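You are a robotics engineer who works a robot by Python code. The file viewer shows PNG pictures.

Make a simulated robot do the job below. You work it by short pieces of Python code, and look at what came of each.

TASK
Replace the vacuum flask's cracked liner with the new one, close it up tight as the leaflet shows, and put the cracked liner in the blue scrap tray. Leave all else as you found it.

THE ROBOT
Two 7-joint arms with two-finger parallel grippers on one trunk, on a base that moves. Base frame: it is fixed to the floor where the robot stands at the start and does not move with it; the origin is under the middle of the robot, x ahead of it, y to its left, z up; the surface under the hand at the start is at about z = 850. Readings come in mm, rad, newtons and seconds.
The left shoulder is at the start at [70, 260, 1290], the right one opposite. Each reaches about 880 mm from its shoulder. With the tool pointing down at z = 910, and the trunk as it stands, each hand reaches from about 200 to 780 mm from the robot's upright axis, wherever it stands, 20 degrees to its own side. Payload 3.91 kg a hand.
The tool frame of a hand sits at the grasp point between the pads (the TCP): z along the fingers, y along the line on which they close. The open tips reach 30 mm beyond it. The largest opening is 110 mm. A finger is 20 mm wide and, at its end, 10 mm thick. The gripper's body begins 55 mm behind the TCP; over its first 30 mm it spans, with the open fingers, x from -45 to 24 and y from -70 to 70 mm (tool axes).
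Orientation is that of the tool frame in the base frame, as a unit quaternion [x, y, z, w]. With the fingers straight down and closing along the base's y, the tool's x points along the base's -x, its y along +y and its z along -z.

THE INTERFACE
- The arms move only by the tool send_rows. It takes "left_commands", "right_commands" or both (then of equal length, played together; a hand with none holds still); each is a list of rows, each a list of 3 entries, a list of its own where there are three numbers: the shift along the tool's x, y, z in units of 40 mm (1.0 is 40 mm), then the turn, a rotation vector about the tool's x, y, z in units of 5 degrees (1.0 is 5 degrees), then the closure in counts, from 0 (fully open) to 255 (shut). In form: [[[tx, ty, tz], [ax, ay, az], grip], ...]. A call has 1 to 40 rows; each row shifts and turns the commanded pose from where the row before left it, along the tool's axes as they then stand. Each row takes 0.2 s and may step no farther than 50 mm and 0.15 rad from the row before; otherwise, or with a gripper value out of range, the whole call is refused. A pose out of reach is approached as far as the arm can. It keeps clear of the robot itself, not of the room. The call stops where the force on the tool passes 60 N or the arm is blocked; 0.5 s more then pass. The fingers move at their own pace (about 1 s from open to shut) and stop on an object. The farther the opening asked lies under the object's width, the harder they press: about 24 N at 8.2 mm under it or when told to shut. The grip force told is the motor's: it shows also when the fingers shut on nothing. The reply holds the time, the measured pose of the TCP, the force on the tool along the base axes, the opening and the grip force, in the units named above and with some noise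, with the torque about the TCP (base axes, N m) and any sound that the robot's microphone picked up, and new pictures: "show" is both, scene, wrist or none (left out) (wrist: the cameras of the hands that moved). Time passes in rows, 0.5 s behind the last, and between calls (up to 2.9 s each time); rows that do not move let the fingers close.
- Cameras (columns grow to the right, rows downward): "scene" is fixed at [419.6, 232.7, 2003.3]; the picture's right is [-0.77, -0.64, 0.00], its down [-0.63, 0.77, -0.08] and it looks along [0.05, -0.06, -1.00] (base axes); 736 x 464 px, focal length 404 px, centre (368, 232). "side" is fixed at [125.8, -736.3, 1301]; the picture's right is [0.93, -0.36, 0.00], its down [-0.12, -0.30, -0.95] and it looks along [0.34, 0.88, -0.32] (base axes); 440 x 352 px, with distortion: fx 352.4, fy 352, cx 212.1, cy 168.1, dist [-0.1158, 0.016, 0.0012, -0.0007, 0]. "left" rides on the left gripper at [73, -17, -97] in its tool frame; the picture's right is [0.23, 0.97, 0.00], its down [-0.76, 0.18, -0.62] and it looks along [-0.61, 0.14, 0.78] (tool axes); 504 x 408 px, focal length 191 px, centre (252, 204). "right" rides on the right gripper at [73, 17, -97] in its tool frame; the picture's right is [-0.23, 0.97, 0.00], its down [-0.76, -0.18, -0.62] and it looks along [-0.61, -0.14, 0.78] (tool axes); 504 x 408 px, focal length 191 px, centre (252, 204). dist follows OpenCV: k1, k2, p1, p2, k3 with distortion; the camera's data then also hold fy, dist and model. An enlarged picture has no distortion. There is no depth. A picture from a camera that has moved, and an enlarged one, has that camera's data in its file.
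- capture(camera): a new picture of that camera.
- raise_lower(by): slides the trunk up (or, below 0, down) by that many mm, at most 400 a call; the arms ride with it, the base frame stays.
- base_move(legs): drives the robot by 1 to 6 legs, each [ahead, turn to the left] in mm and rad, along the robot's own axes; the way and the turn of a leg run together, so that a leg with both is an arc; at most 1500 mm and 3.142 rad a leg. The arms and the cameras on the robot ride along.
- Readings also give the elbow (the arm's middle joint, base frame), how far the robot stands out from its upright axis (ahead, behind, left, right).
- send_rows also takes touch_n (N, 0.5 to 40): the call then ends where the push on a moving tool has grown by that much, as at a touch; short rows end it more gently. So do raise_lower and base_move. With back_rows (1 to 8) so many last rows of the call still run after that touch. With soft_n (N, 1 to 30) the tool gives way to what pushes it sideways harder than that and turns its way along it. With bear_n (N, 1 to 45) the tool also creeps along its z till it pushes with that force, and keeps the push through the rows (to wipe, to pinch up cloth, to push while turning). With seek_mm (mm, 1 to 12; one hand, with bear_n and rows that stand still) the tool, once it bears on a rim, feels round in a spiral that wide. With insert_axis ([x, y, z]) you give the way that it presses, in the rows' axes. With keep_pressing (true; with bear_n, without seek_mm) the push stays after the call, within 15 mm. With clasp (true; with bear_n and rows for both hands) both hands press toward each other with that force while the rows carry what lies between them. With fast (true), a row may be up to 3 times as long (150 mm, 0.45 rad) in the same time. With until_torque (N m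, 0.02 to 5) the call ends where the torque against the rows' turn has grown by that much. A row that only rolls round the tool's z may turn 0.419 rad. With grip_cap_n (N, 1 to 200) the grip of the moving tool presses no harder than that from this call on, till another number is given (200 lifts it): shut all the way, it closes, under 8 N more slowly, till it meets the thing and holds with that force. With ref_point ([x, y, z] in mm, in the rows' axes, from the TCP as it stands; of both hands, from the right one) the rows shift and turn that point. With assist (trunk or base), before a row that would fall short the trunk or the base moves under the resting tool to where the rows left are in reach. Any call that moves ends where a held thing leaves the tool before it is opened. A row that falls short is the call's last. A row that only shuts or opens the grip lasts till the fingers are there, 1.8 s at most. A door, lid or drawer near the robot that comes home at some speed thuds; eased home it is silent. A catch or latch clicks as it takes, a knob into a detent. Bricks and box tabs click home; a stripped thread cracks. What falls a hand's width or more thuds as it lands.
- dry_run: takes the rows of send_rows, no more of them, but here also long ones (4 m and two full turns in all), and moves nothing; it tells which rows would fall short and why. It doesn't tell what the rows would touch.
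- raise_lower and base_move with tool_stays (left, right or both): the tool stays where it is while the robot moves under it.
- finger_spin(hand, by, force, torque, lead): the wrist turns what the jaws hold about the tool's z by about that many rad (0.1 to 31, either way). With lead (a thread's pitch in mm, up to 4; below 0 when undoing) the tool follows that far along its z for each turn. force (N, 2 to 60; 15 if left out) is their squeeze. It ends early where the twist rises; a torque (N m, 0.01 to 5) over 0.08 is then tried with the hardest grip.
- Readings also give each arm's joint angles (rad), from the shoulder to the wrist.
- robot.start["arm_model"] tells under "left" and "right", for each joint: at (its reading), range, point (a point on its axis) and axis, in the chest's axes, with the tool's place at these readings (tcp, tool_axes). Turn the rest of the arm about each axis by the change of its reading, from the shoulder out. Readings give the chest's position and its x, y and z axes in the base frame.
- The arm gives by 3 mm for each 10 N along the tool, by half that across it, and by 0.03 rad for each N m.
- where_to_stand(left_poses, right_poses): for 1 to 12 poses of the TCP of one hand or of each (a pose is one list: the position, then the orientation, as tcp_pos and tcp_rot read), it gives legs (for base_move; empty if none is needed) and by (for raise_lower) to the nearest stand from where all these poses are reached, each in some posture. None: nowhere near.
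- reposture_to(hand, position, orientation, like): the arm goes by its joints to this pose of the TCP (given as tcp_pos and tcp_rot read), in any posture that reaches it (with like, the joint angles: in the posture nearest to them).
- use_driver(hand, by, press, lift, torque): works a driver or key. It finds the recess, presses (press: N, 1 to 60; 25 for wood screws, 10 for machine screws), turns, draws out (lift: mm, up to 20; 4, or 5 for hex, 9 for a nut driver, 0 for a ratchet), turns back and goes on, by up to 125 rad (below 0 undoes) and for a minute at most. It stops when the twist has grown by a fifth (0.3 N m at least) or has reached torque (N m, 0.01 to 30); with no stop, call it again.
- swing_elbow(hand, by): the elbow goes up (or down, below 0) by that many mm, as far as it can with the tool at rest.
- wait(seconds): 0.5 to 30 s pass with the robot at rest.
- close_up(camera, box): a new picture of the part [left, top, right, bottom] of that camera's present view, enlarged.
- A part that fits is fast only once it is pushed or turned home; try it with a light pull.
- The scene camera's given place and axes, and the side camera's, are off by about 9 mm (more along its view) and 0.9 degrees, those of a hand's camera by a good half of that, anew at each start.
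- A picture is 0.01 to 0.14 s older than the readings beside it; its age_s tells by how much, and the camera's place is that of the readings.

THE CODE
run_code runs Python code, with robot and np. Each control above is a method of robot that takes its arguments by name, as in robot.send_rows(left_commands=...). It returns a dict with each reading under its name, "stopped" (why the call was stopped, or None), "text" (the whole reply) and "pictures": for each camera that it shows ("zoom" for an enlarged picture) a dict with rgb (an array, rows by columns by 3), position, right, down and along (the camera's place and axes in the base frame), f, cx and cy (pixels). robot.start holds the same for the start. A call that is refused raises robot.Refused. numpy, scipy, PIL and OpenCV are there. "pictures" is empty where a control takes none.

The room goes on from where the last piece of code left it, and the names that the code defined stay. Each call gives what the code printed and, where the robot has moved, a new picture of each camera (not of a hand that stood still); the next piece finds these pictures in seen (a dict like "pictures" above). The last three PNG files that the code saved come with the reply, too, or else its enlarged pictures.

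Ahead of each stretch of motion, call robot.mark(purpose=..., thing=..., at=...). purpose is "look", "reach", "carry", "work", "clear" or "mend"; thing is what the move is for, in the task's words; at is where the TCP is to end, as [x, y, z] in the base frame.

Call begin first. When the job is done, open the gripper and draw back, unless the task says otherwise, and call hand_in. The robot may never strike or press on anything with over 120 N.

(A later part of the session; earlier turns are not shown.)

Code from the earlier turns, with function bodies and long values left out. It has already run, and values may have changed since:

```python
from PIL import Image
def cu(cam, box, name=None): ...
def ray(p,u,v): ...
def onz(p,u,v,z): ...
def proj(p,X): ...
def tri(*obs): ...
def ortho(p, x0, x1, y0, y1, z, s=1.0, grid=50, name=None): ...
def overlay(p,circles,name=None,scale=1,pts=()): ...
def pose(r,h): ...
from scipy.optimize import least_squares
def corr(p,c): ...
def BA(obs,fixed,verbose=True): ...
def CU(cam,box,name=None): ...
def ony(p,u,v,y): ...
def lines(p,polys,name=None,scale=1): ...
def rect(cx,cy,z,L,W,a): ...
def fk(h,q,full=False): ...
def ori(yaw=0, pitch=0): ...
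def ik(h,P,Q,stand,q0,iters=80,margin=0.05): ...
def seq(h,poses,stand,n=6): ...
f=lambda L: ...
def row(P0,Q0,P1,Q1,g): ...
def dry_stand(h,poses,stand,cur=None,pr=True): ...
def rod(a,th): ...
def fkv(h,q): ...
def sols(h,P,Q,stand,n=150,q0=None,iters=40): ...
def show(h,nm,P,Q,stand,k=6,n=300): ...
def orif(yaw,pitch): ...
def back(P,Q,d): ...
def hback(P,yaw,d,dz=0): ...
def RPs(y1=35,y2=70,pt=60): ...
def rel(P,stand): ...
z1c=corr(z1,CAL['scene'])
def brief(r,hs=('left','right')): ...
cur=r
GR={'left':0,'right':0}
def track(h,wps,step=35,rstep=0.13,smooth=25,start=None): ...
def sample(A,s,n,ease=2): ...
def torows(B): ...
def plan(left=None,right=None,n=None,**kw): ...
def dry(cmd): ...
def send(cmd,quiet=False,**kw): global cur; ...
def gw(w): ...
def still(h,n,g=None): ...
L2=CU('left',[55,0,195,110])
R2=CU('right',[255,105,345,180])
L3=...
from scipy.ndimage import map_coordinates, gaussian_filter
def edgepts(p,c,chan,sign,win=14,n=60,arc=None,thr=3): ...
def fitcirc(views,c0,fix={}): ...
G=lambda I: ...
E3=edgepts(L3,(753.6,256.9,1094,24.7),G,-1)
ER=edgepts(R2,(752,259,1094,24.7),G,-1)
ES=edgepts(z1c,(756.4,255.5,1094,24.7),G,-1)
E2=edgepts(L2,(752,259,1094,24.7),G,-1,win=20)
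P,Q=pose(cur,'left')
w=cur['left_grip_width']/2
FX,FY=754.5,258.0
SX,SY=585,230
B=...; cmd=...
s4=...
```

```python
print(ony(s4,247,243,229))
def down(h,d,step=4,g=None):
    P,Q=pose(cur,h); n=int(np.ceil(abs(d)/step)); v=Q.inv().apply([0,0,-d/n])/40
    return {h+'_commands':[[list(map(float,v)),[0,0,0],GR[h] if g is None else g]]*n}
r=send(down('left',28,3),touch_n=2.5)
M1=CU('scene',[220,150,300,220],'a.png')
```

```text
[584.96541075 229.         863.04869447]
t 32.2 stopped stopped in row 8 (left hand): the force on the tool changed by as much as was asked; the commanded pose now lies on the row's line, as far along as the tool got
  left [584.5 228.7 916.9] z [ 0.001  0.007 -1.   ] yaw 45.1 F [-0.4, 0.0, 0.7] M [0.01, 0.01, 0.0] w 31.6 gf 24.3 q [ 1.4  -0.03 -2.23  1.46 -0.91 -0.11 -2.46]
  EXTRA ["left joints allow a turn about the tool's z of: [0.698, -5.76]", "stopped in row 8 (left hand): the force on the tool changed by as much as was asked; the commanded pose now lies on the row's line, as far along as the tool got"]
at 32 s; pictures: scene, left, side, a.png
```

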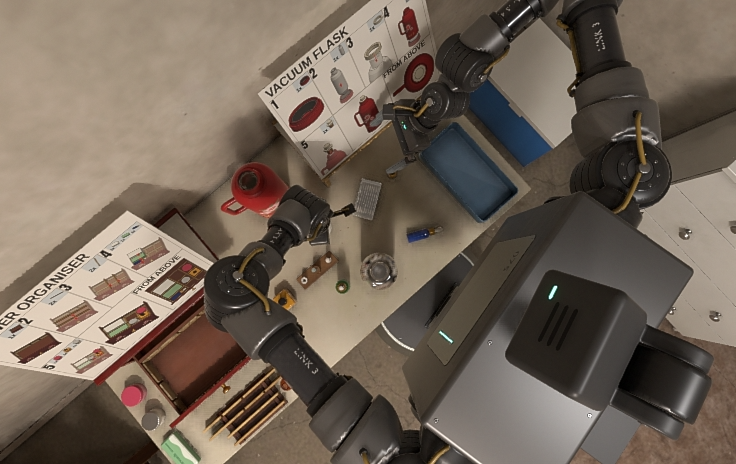

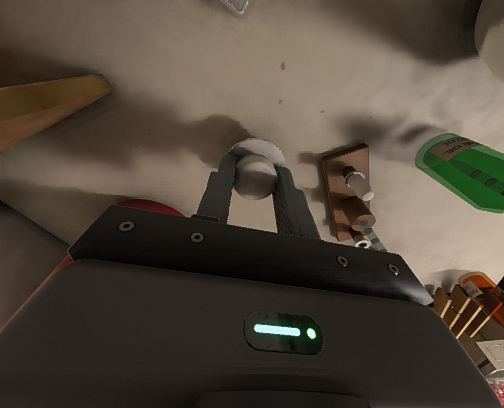

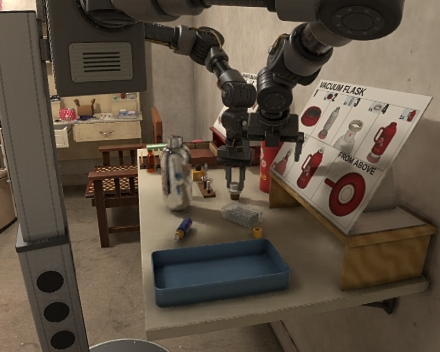

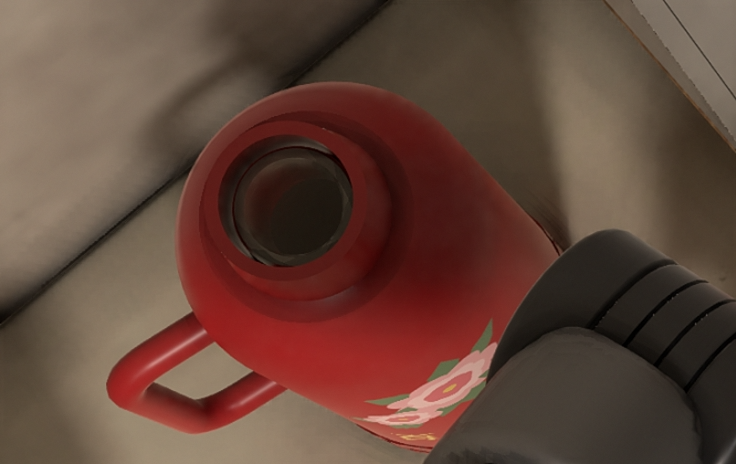

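```python
STOP_P,STOP_Q=pose(cur,'left')
robot.mark(purpose='clear',thing='stopper of the vacuum flask',at=[SX,SY,980])
r=send(still('left',1,gw(52)),quiet=True)
robot.mark(purpose='reach',thing="the flask's shell",at=[FX,FY,1103])
cmd,B=plan(left=[([SX,SY,1070],ori(45),gw(60)),([650,240,1165],ori(45),gw(80)),([FX,FY,1165],ori(45),gw(84)),([FX,FY,1140],ori(45),gw(84))],step=34,smooth=12)
if dry(cmd):
    r=send(cmd)
    L5=CU('left',[170,90,330,220]); overlay(L5,[(FX,FY,1092,28),(FX,FY,1071,32)],'a.png',1.8)
    s5=CU('side',[190,150,270,214],'b.png')
```

```text
dry 14 rows: every row is in reach
t 36.6 stopped None
  left [ 754.4  257.  1141. ] z [-0.001  0.002 -1.   ] yaw 45.0 F [0.8, 0.0, -0.1] M [-0.02, 0.0, -0.01] w 83.8 gf 0.0 q [ 1.78 -0.07 -2.2   1.04 -1.1   0.5  -2.82]
  EXTRA ["left joints allow a turn about the tool's z of: [0.349, -6.109]"]
at 37 s; pictures: scene, left, side, a.png, b.png
```

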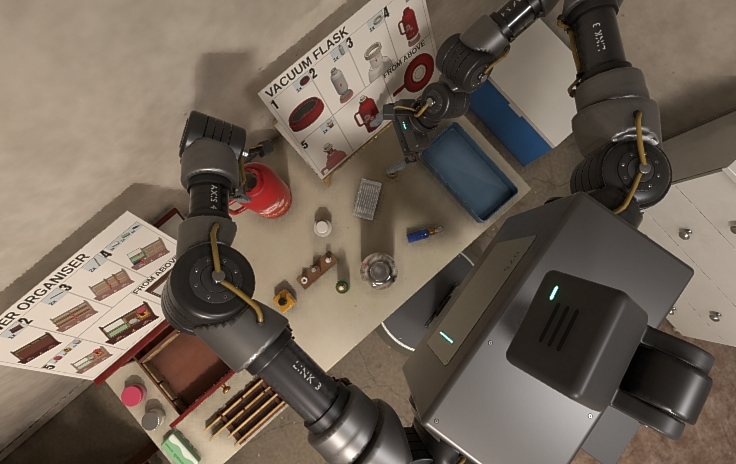

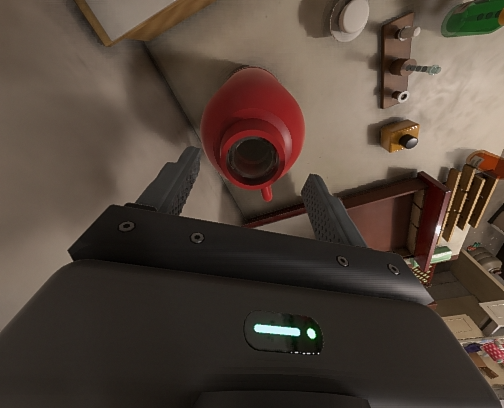

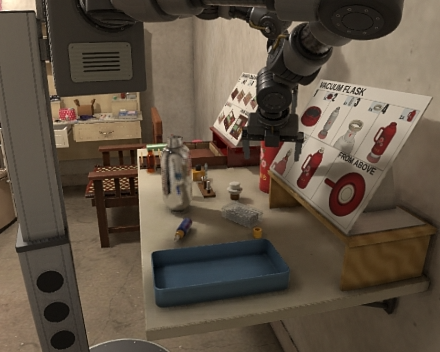

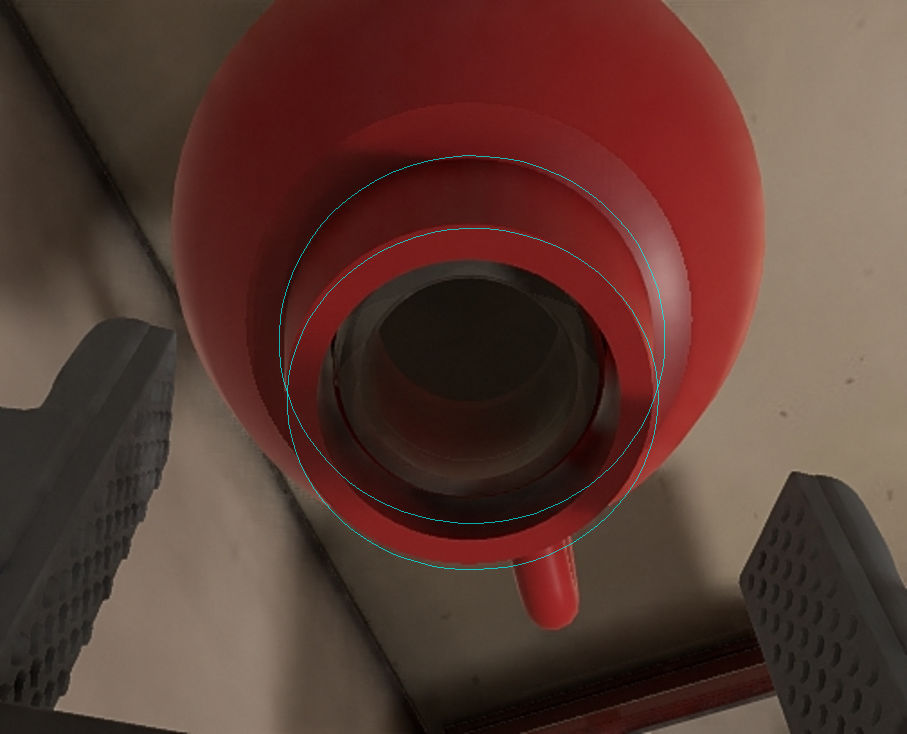

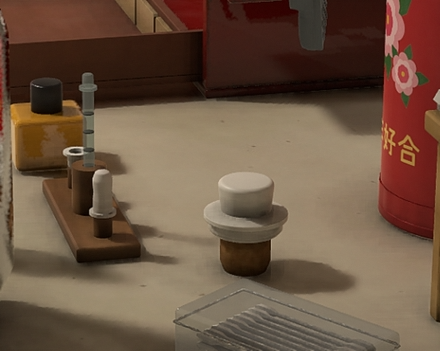

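```python
FX,FY=754.3,257.6
cmd,B=plan(left=[([FX,FY,1103.5],ori(45),gw(76))],step=14,smooth=0)
cmd['left_commands']+= [[[0,0,0],[0,0,0],255]]*2
r=send(cmd)
def roll(h,deg,n,g=255,dz=0):  # deg>0: anticlockwise seen from above (undoing)
    return {h+'_commands':[[[0,0,dz/n/40],[0,0,-deg/n/5],g] for i in range(n)]}
robot.mark(purpose='work',thing="the flask's shell (unscrew)",at=[FX,FY,1103])
s0=CU('side',[245,150,305,198])
r=send(still('left',3),bear_n=22,keep_pressing=True)
r=send(roll('left',6,4),bear_n=22,keep_pressing=True)
L6=CU('left',[150,50,350,230],'a.png')
```

```text
t 38.9 stopped None
  left [ 755.7  260.2 1105. ] z [ 0.002 -0.004 -1.   ] yaw 45.0 F [0.4, -1.2, 0.6] M [-0.04, -0.02, 0.02] w 59.6 gf 23.6 q [ 1.72 -0.07 -2.22  1.02 -1.06  0.46 -2.82]
  EXTRA ["left joints allow a turn about the tool's z of: [0.349, -6.109]"]
t 39.8 stopped None
  left [ 754.5  259.3 1104. ] z [ 0.008 -0.003 -1.   ] yaw 45.2 F [2.1, -0.2, 19.3] M [0.05, 0.04, 0.09] w 59.6 gf 23.7 q [ 1.72 -0.08 -2.22  1.   -1.05  0.46 -2.82]
  EXTRA ["left joints allow a turn about the tool's z of: [0.349, -6.109]"]
t 40.9 stopped None
  left [ 754.6  259.3 1104.6] z [ 0.009 -0.005 -1.   ] yaw 49.9 F [-0.1, 1.7, 22.3] M [-0.07, -0.05, -0.44] w 59.5 gf 23.5 q [ 1.71 -0.07 -2.2   1.   -1.07  0.45 -2.75]
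  EXTRA ["left joints allow a turn about the tool's z of: [0.524, -5.934]"]
at 41 s; pictures: scene, left, side, a.png
```

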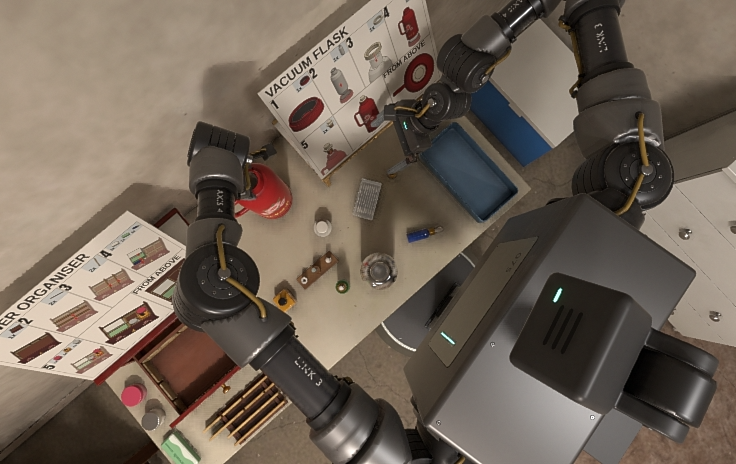

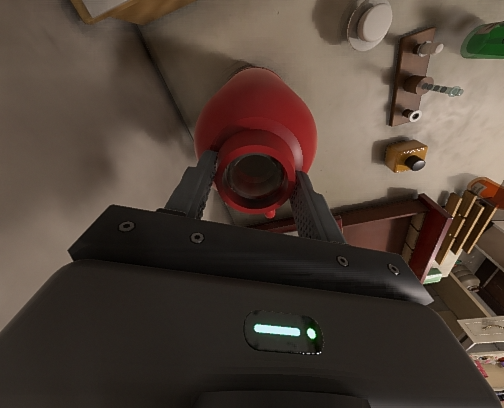

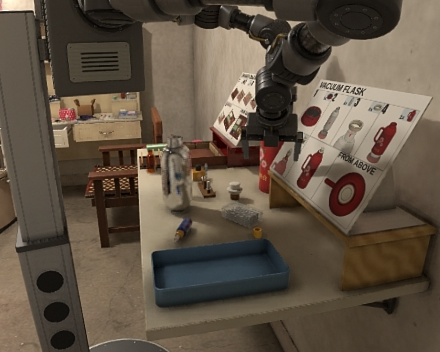

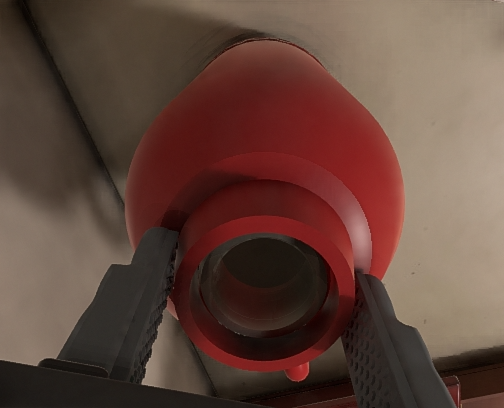

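```python
r=send(roll('left',45,6),bear_n=22,keep_pressing=True)
L6=CU('left',[150,50,350,230],'a.png'); s1=CU('side',[245,150,305,198])
Image.fromarray(np.concatenate([s0['rgb'][150:340,70:230],s1['rgb'][150:340,70:230]],1)).resize((1280,760),Image.BICUBIC).save('b.png')
M2=CU('scene',[220,150,310,230],'c.png')
```

```text
t 42.7 stopped None
  left [ 754.2  260.3 1102.2] z [ 0.006 -0.003 -1.   ] yaw 94.9 F [0.6, -0.1, 21.7] M [0.03, 0.24, -0.42] w 60.0 gf 23.7 q [ 1.64 -0.06 -2.03  0.92 -1.23  0.33 -2.1 ]
  EXTRA ["left joints allow a turn about the tool's z of: [1.222, -5.236]"]
at 43 s; pictures: scene, left, side, a.png, b.png, c.png
```

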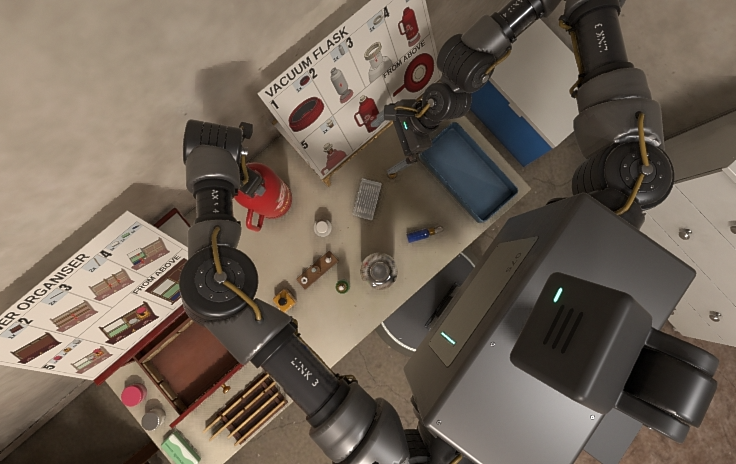

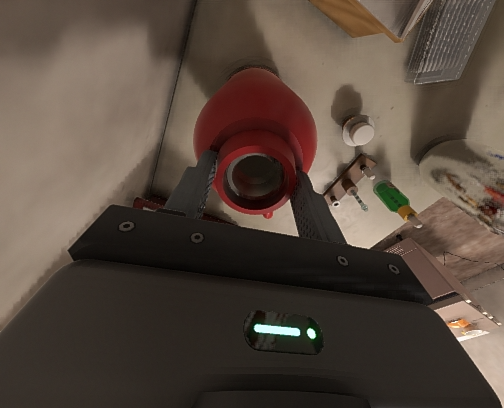

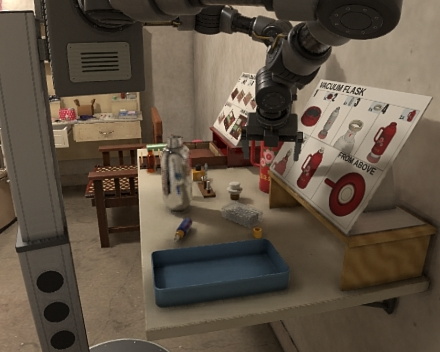

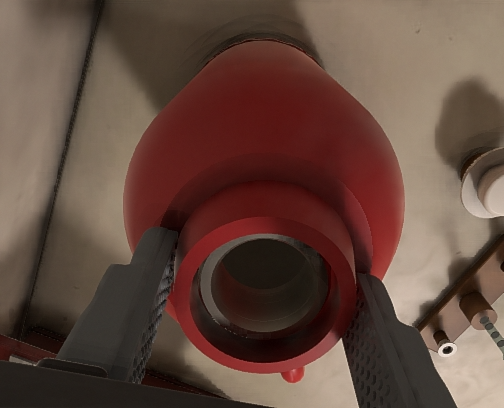

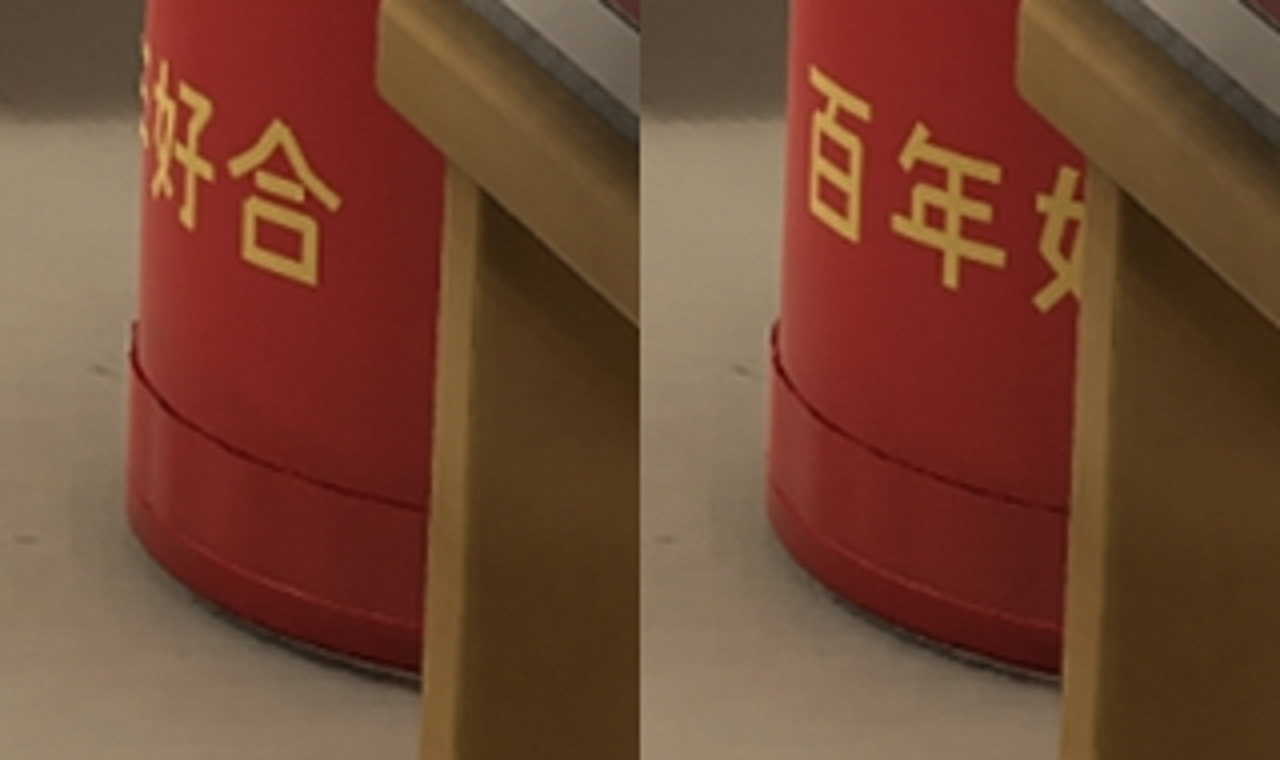

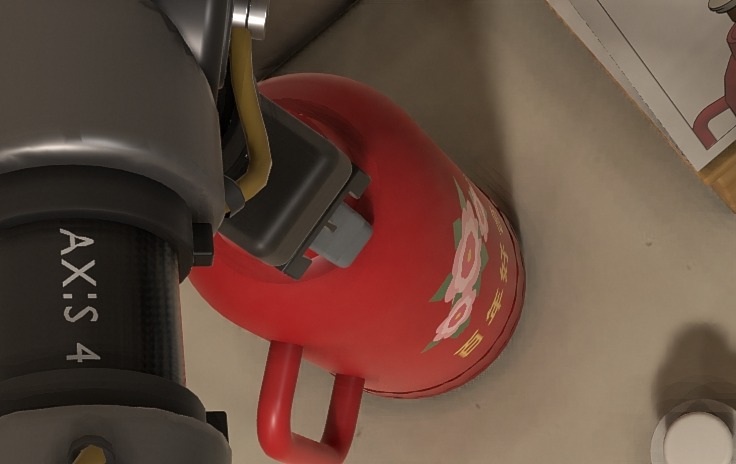

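```python
r=send(roll('left',130,9),bear_n=18,keep_pressing=True,until_torque=0.8)
s2=CU('side',[245,150,305,198])
def strip(L,name='b.png'): Image.fromarray(np.concatenate([s['rgb'][190:340,85:195] for s in L],1)).resize((110*4*len(L),600),Image.BICUBIC).save(name)
strip([s0,s1,s2])
L6=CU('left',[150,50,350,230],'a.png')
```

```text
t 45.0 stopped None
  left [ 751.5  260.  1101.8] z [ 0.002  0.001 -1.   ] yaw -135.0 F [0.1, 0.3, 20.4] M [0.07, 0.13, -0.37] w 60.0 gf 24.3 q [ 1.5  -0.05 -1.62  0.74 -1.49 -0.01 -0.04]
  EXTRA ["left joints allow a turn about the tool's z of: [3.491, -2.967]"]
at 45 s; pictures: scene, left, side, b.png, a.png
```

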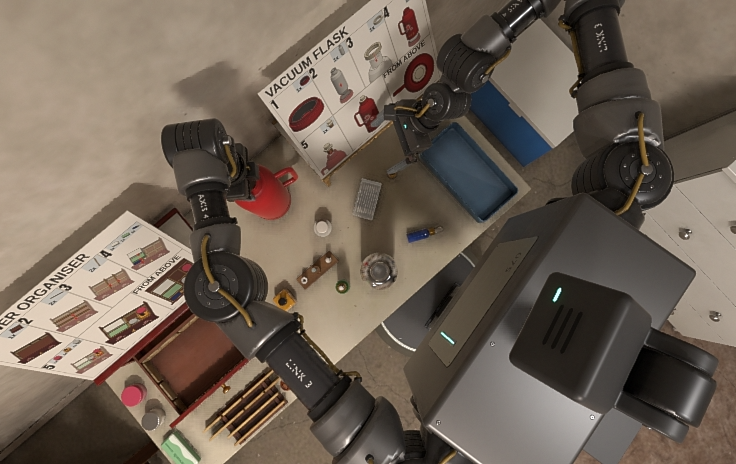

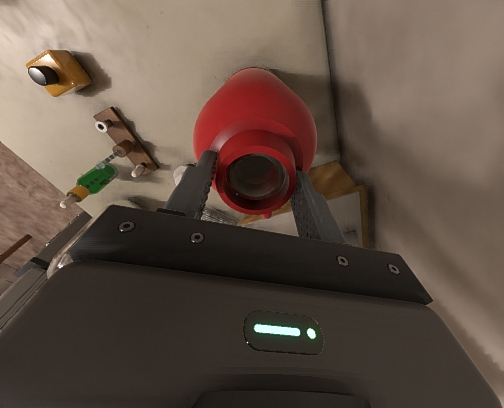

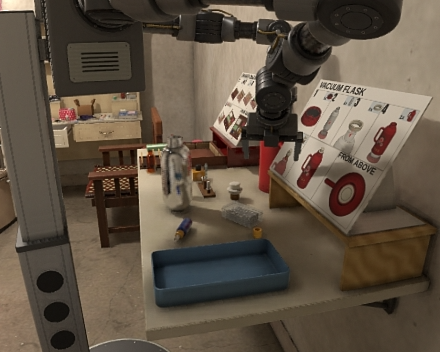

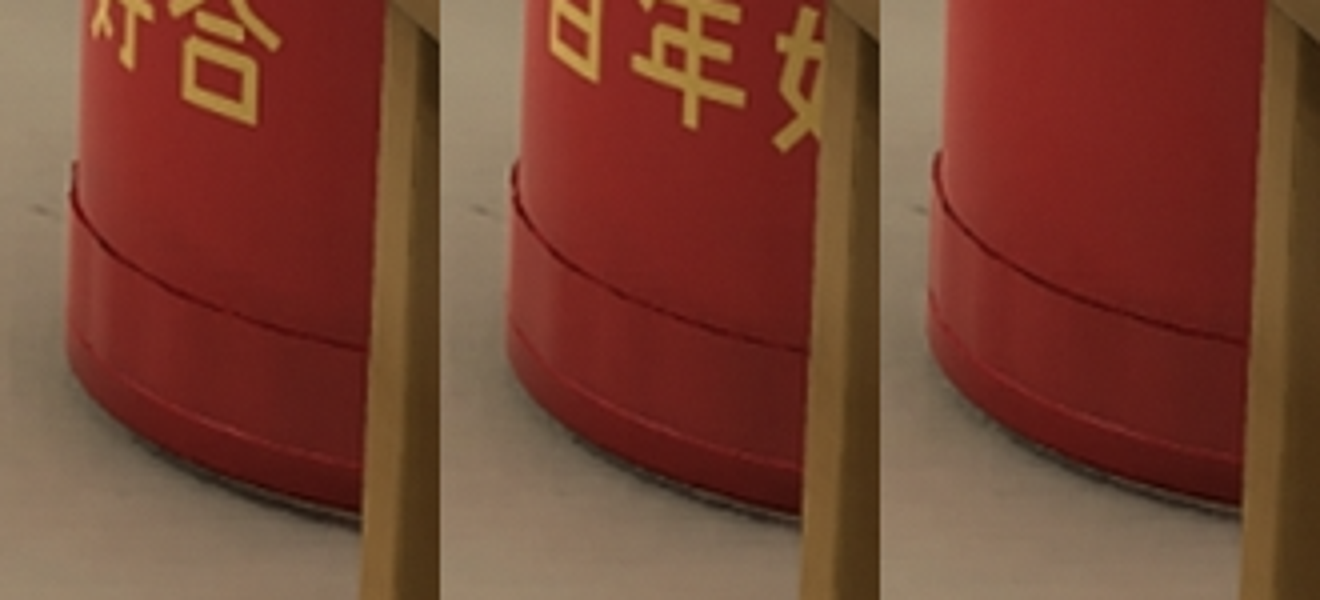

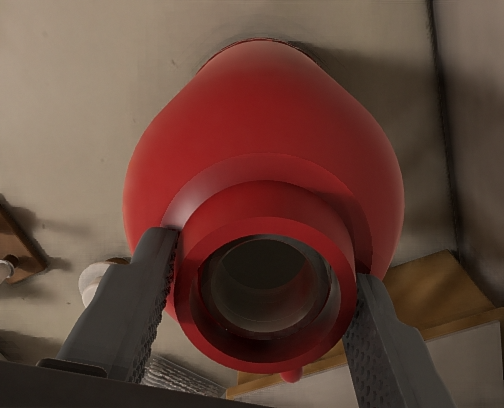

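```python
robot.mark(purpose='work',thing="the flask's shell (unscrew, pressed harder)",at=[FX,FY,1102])
r=send(still('left',3),bear_n=44,keep_pressing=True)
r=send(roll('left',8,4),bear_n=44,keep_pressing=True,until_torque=1.3)
L6=CU('left',[150,50,350,230],'a.png')
```

```text
t 45.8 stopped None
  left [ 751.4  259.8 1101.7] z [ 0.003  0.003 -1.   ] yaw -134.7 F [-0.2, 2.1, 42.3] M [0.2, 0.15, -0.48] w 60.0 gf 23.7 q [ 1.5  -0.06 -1.63  0.71 -1.48 -0.   -0.06]
  EXTRA ["left joints allow a turn about the tool's z of: [3.491, -2.967]"]
t 47.0 stopped None
  left [ 751.6  259.5 1101.8] z [ 0.004  0.006 -1.   ] yaw -126.9 F [0.2, 1.9, 43.2] M [0.21, 0.15, -0.53] w 60.0 gf 24.3 q [ 1.5  -0.07 -1.61  0.7  -1.5  -0.03  0.06]
  EXTRA ["left joints allow a turn about the tool's z of: [3.665, -2.793]"]
at 47 s; pictures: scene, left, side, a.png
```

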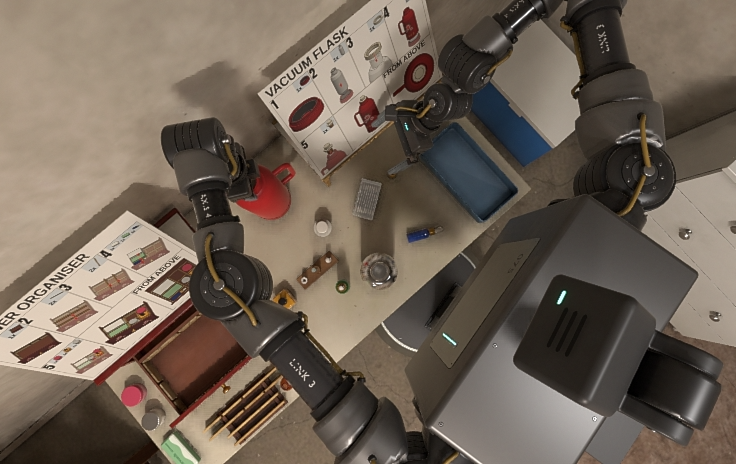

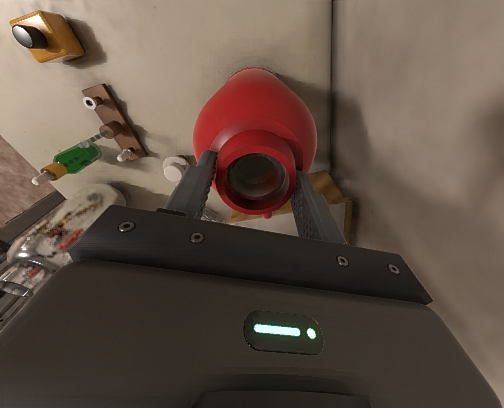

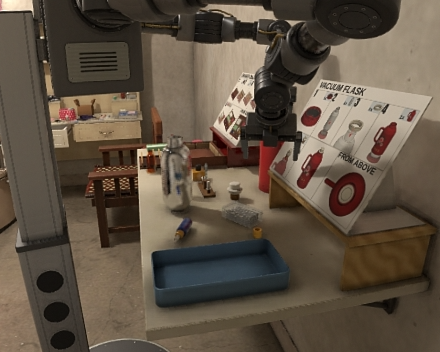

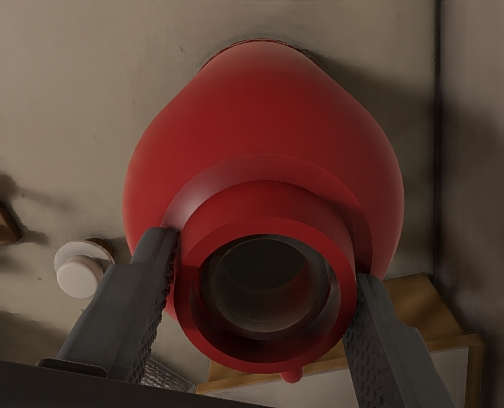

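```python
r=send(roll('left',110,10),bear_n=44,keep_pressing=True,until_torque=1.3)
s3=CU('side',[245,150,305,198])
strip([s0,s2,s3])
L6=CU('left',[150,50,350,230],'a.png')
```

```text
t 49.5 stopped None
  left [ 756.   260.6 1102.9] z [ 0.014  0.    -1.   ] yaw -16.2 F [6.8, 2.5, 45.5] M [0.22, 0.14, -0.15] w 60.0 gf 24.0 q [ 1.49 -0.05 -1.58  0.72 -1.5  -0.05  2.  ]
  EXTRA ["left joints allow a turn about the tool's z of: [5.585, -0.873]"]
at 50 s; pictures: scene, left, side, b.png, a.png
```

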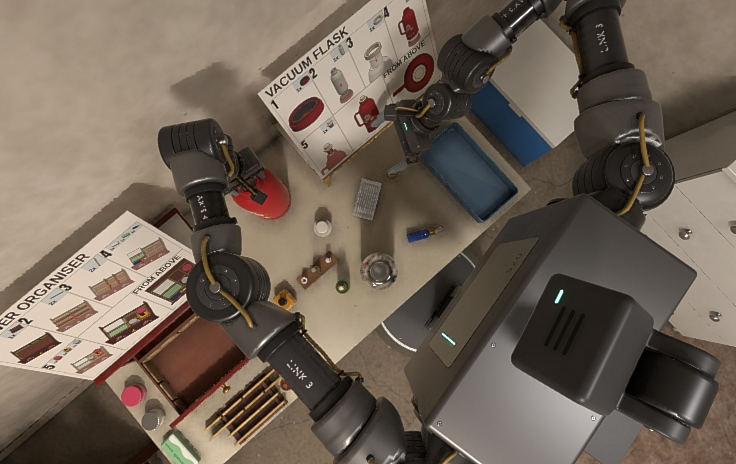

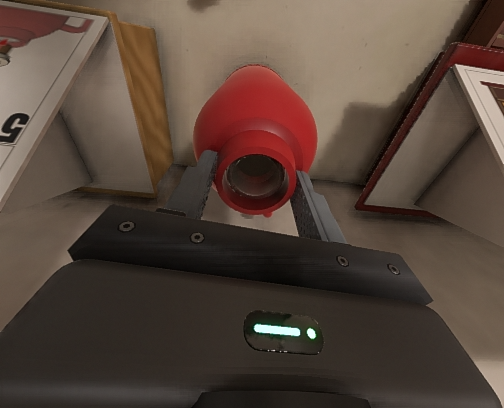

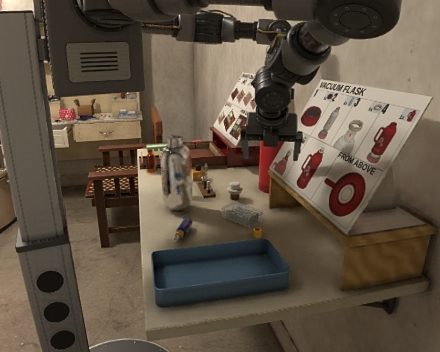

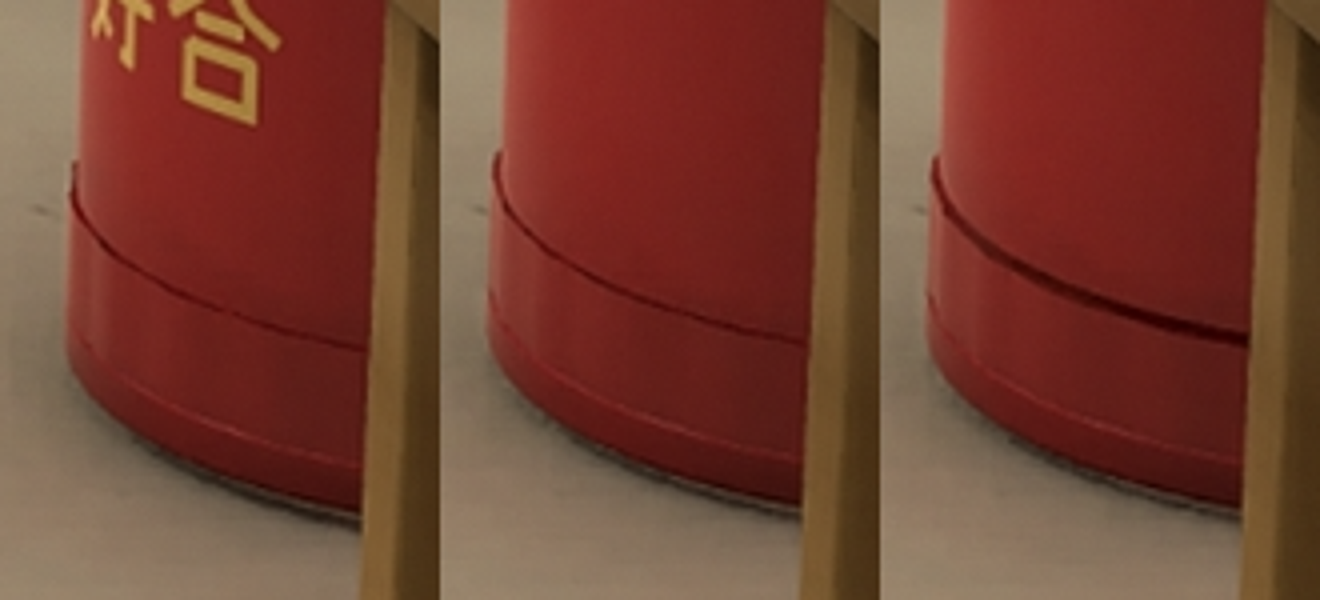

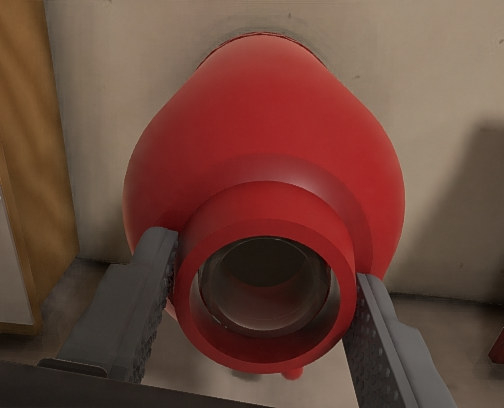

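```python
robot.mark(purpose='work',thing="the flask's shell (unscrew)",at=[FX,FY,1106])
r=send(roll('left',40,4),bear_n=15,until_torque=0.8)
P,Q=pose(cur,'left')
r=send(still('left',1,gw(76)),quiet=True); brief(r,['left'])
L7=CU('left',[170,110,340,250]); 
Rr=lambda I:I[...,0]
def mouth(p,c,name=None):
    # inner edge of the shell's lip: dark inside, red outside
    E=edgepts(p,c,Rr,+1,win=12)
    f=fitcirc([(p,E,1)],c,{3:c[3]})
    if name: overlay(p,[tuple(f[0])],name,1.8)
    return f
E=edgepts(L5,(754.3,257.6,1091,23),Rr,+1,win=12); print('start',[fitcirc([(L5,E,1)],(754.3,257.6,1091,23),{2:z}) for z in (1089,1091,1093)])
E=edgepts(L7,(755.5,260,1093,23),Rr,+1,win=14); print('now',[fitcirc([(L7,E,1)],(755,260,1093,23),{2:z}) for z in (1091,1093,1095)])
overlay(L7,[(755.5,260,1093,23)],'a.png',1.8);
```

```text
t 50.9 stopped None
  left [ 754.3  263.3 1103.8] z [ 0.002  0.002 -1.   ] yaw 24.1 F [1.0, 2.6, 14.0] M [0.01, 0.03, -0.09] w 60.0 gf 24.7 q [ 1.51 -0.05 -1.63  0.75 -1.49  0.    2.73]
  EXTRA ["left joints allow a turn about the tool's z of: [6.283, -0.175]"]
t 52.9 stopped None
  left [ 754.8  263.1 1104.4] z [ 0.    -0.002 -1.   ] yaw 24.2 F [0.1, 0.0, 0.4] M [0.0, -0.03, 0.0] w 76.0 gf 0.0 q [ 1.52 -0.04 -1.65  0.77 -1.48  0.02  2.75]
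start [(array([ 755.32,  258.19, 1089.  ,   23.34]), np.float64(0.04)), (array([ 754.81,  257.35, 1091.  ,   23.03]), np.float64(0.04)), (array([ 754.3 ,  256.5 , 1093.  ,   22.73]), np.float64(0.04))]
now [(array([ 755.94,  262.01, 1091.  ,   24.74]), np.float64(0.75)), (array([ 754.9 ,  261.21, 1093.  ,   24.31]), np.float64(0.73)), (array([ 753.87,  260.4 , 1095.  ,   23.87]), np.float64(0.72))]
at 53 s; pictures: scene, right, left, side, a.png
```

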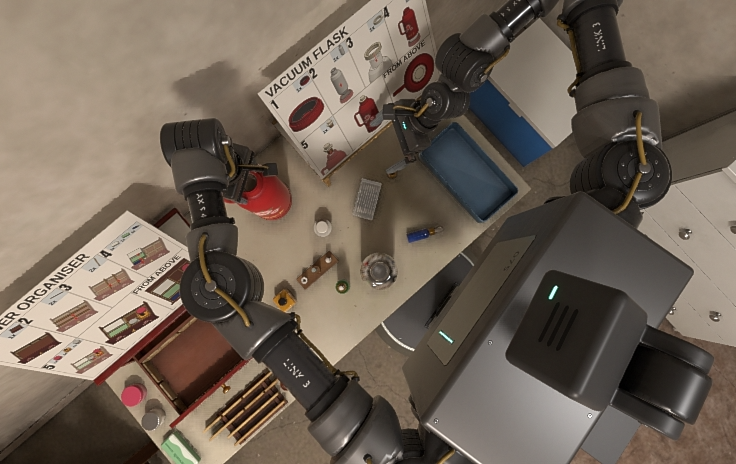

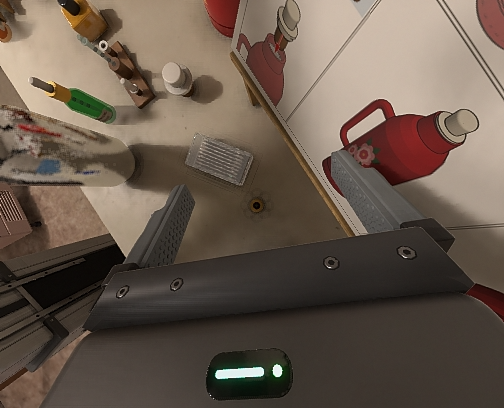

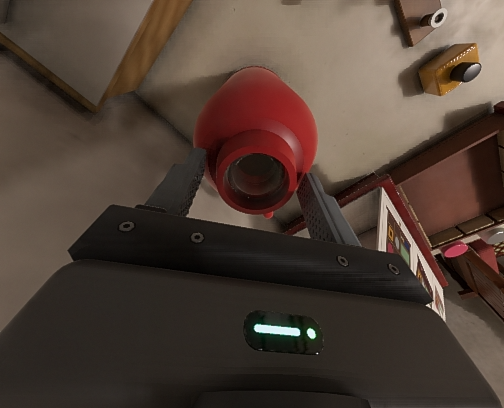

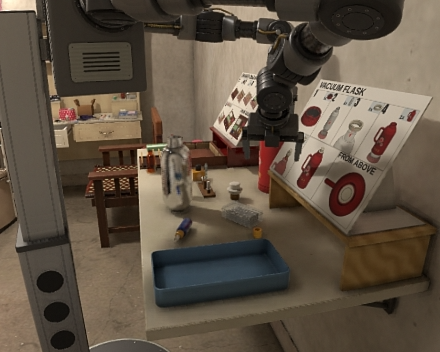

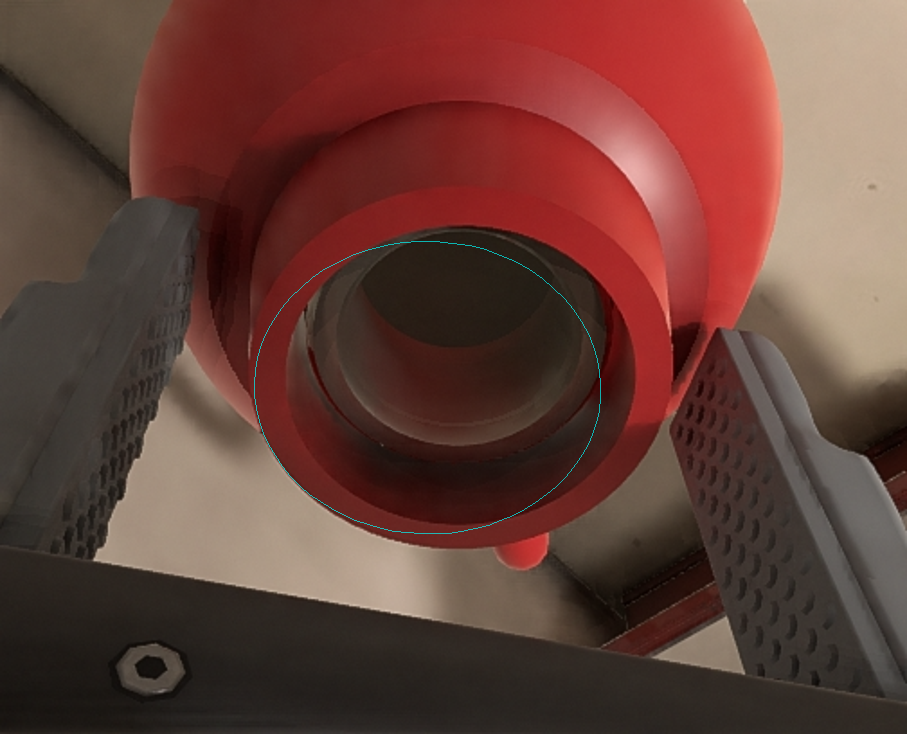

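```python
def mouthfit(p,c,z):
    c=np.array(c,float)
    for win in (16,8,5):
        E=edgepts(p,(c[0],c[1],z,23),Rr,+1,win=win); f,e=fitcirc([(p,E,1)],(c[0],c[1],z,23),{2:z}); c=f[:2]
    return f,e
f,e=mouthfit(L7,(753,264),1092.8); print(f,e)
def rollto(h,P1,deg,n,g,ease=1):
    P0,Q0=pose(cur,h); w=np.ones(n); 
    for i in range(ease): w[i]=w[-1-i]=(i+1)/(ease+1)
    s=np.r_[0,np.cumsum(w)]/w.sum(); y0=yawof(Q0); rows=[]
    Ps=[P0+(np.array(P1)-P0)*u for u in s]; Qs=[Q0]+[ori(y0+deg*u) for u in s[1:]]
    return {h+'_commands':[row(Ps[i],Qs[i],Ps[i+1],Qs[i+1],g) for i in range(n)]}
def yawof(Q): M=Q.as_matrix(); return np.degrees(np.arctan2(-M[0,1],M[1,1]))
print(yawof(pose(cur,'left')[1]))
cmd=rollto('left',[f[0],f[1],1105],-335,16,gw(78))
try: dry(cmd)
except robot.Refused as ex: print(ex)
```

```text
[ 751.45  262.29 1092.8    23.09] 0.03
24.237544176821594
dry 16 rows: every row is in reach
at 53 s; pictures: scene, side
```

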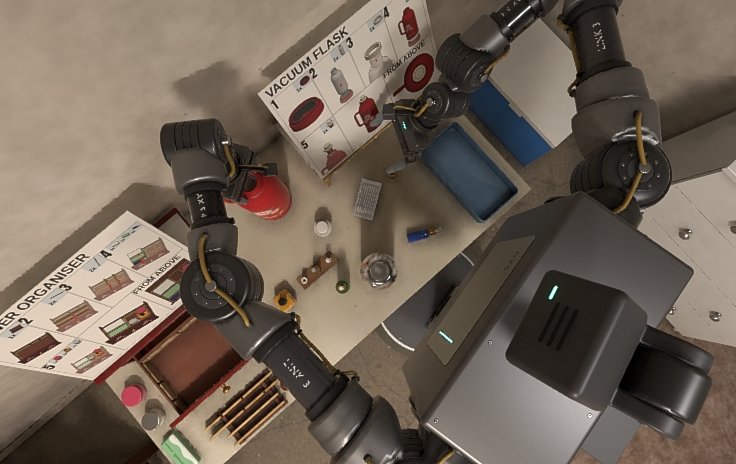

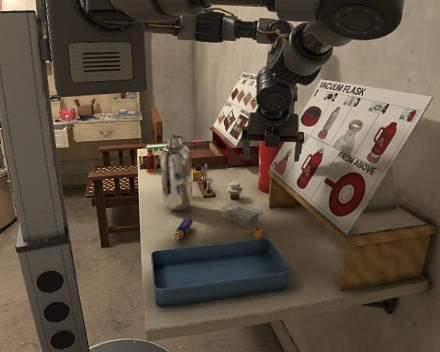

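```python
def rollto(h,P1,deg,g,rate=23,first=7):
    P0,Q0=pose(cur,h); y0=yawof(Q0); sg=np.sign(deg)
    rows=[row(P0,Q0,P1,ori(y0+sg*first),g)]
    rest=abs(deg)-first; n=int(np.ceil(rest/rate))
    rows+=[[[0,0,0],[0,0,-sg*rest/n/5],g] for i in range(n)]
    return {h+'_commands':rows}
def intool(X,h='left'):
    P,Q=pose(cur,h); return Q.inv().apply(np.array(X)-P).round(2)
print('tool frame',intool([f[0],f[1],1092.8]))
r=send(rollto('left',[752,262.3,1106],-180,gw(78)))
L8=CU('left',[170,110,340,250],'a.png'); f2,e=mouthfit(L8,(751.5,262.3),1092.8); print(f2,e,intool(f2[:3]))
```

```text
tool frame [ 3.38  0.66 11.6 ]
t 55.2 stopped None
  left [ 750.6  259.  1100.6] z [ 0.001  0.006 -1.   ] yaw -156.2 F [-2.2, 0.1, 3.9] M [0.21, 0.11, 0.12] w 78.4 gf 0.7 q [ 1.73 -0.08 -2.24  1.04 -1.04  0.47 -0.02]
  EXTRA ["left joints allow a turn about the tool's z of: [3.142, -3.316]"]
[ 747.3   258.6  1092.8    22.83] 0.15 [-3.21 -0.92  7.79]
at 55 s; pictures: scene, left, side, a.png
```

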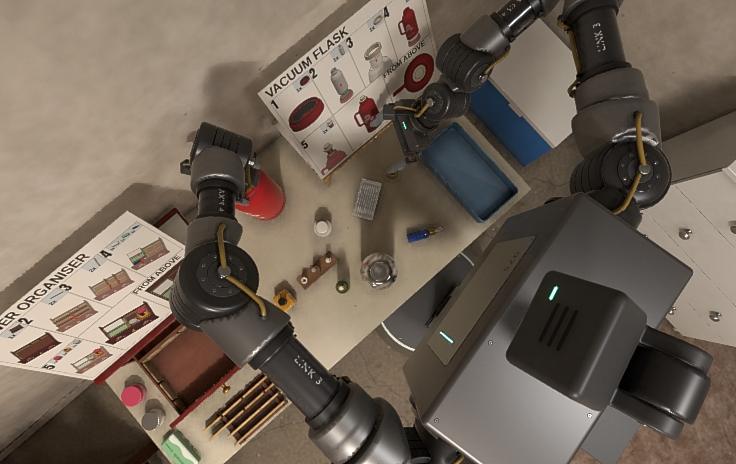

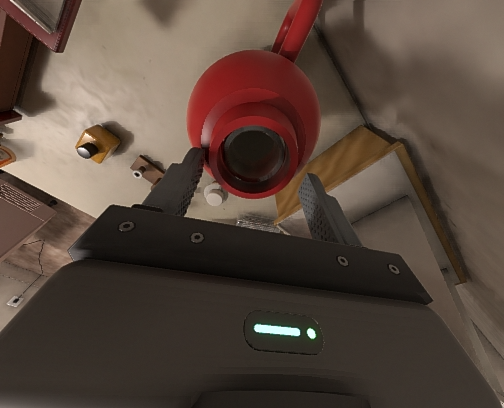

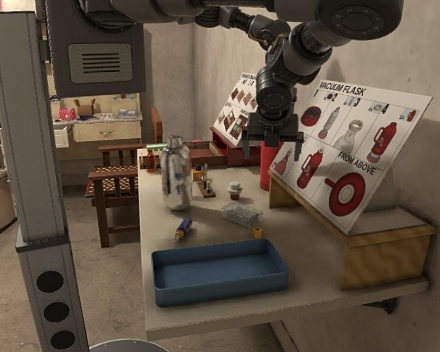

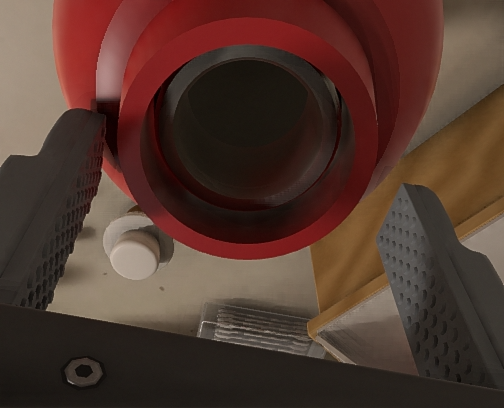

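```python
s4=CU('side',[245,150,305,198]); strip([s0,s3,s4])
M3=CU('scene',[220,150,310,230]); overlay(M3,[(754,260,850,57.5),(754,260,874,57.5)],'c.png')
L9=CU('left',[160,0,360,210]); overlay(L9,[(747.3,258.6,850,57.5),(747.3,258.6,1032,57),(747.3,258.6,1092.8,23)],'a.png',1.8);
```

```text
at 55 s; pictures: b.png, c.png, a.png
```

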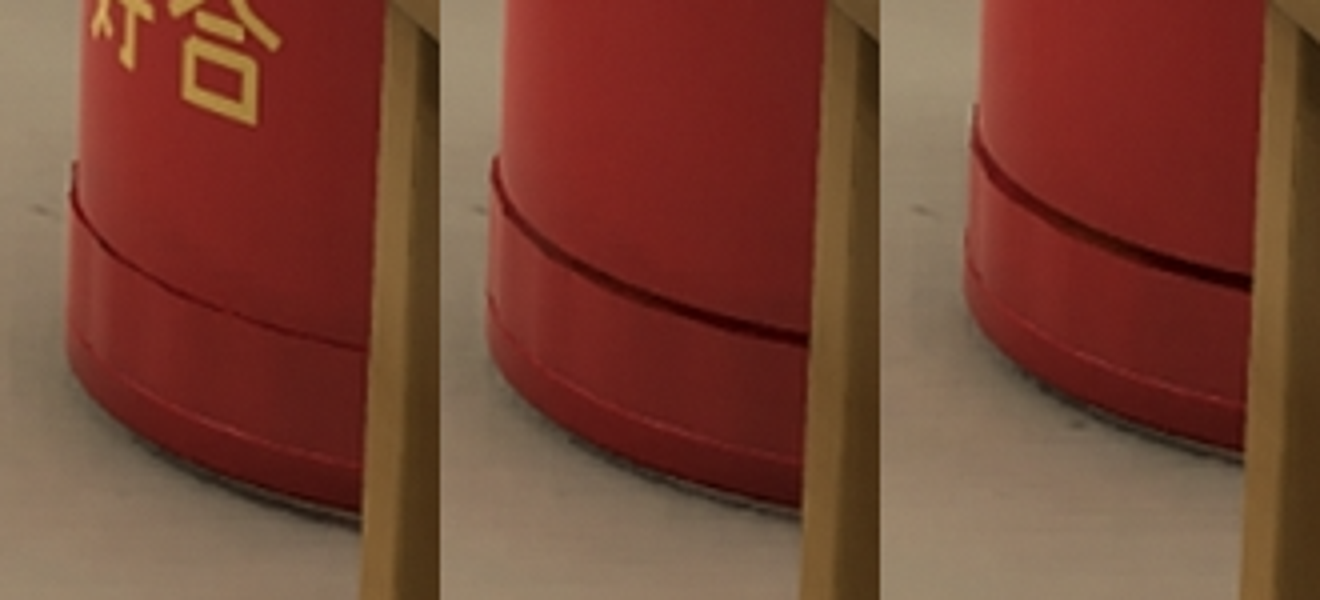

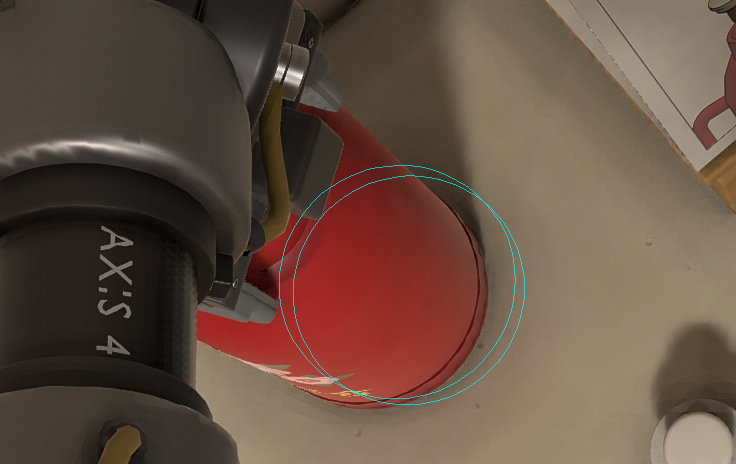

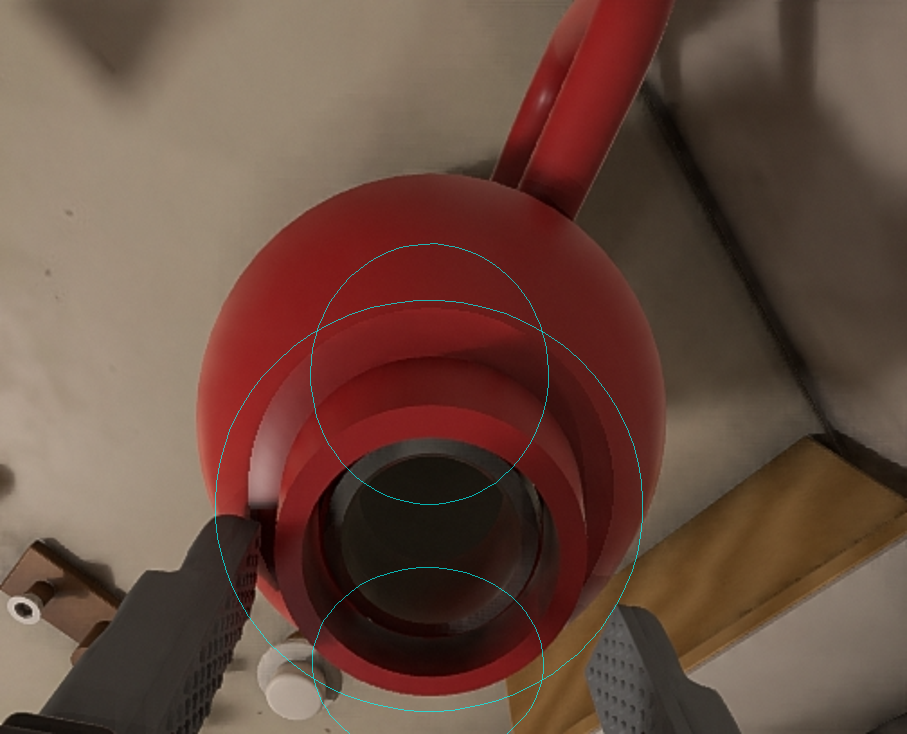

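```python
X=onz(L9,430/1.8,556/1.8,1092.8); print(X)
f2,e=mouthfit(L8,X[:2],1092.8); print(f2,e,intool(f2[:3]))
overlay(L8,[tuple(f2)],'a.png',1.8)
Gd=lambda I:I[...,1]
E=edgepts(M3,(766,272,852,57),Gd,+1,win=14,arc=(110,260)); print('base scene',fitcirc([(M3,E,1)],(766,272,852,57),{2:855,3:57.5}))
E=edgepts(z1c,(756,255,852,57),Gd,+1,win=14,arc=(110,260)); print('base scene start',fitcirc([(z1c,E,1)],(756,255,852,57),{2:855,3:57.5}),fitcirc([(z1c,E,1)],(756,255,852,57),{2:855}))
```

```text
[ 767.55696767  273.47982113 1092.8       ]
[ 765.2   271.64 1092.8    23.02] 0.04 [18.43 -5.64  7.89]
base scene (array([766.06, 272.76, 855.  ,  57.5 ]), np.float64(1.43))
base scene start (array([755.08, 256.69, 855.  ,  57.5 ]), np.float64(0.11)) (array([755.34, 256.71, 855.  ,  57.73]), np.float64(0.1))
at 55 s; pictures: a.png
```

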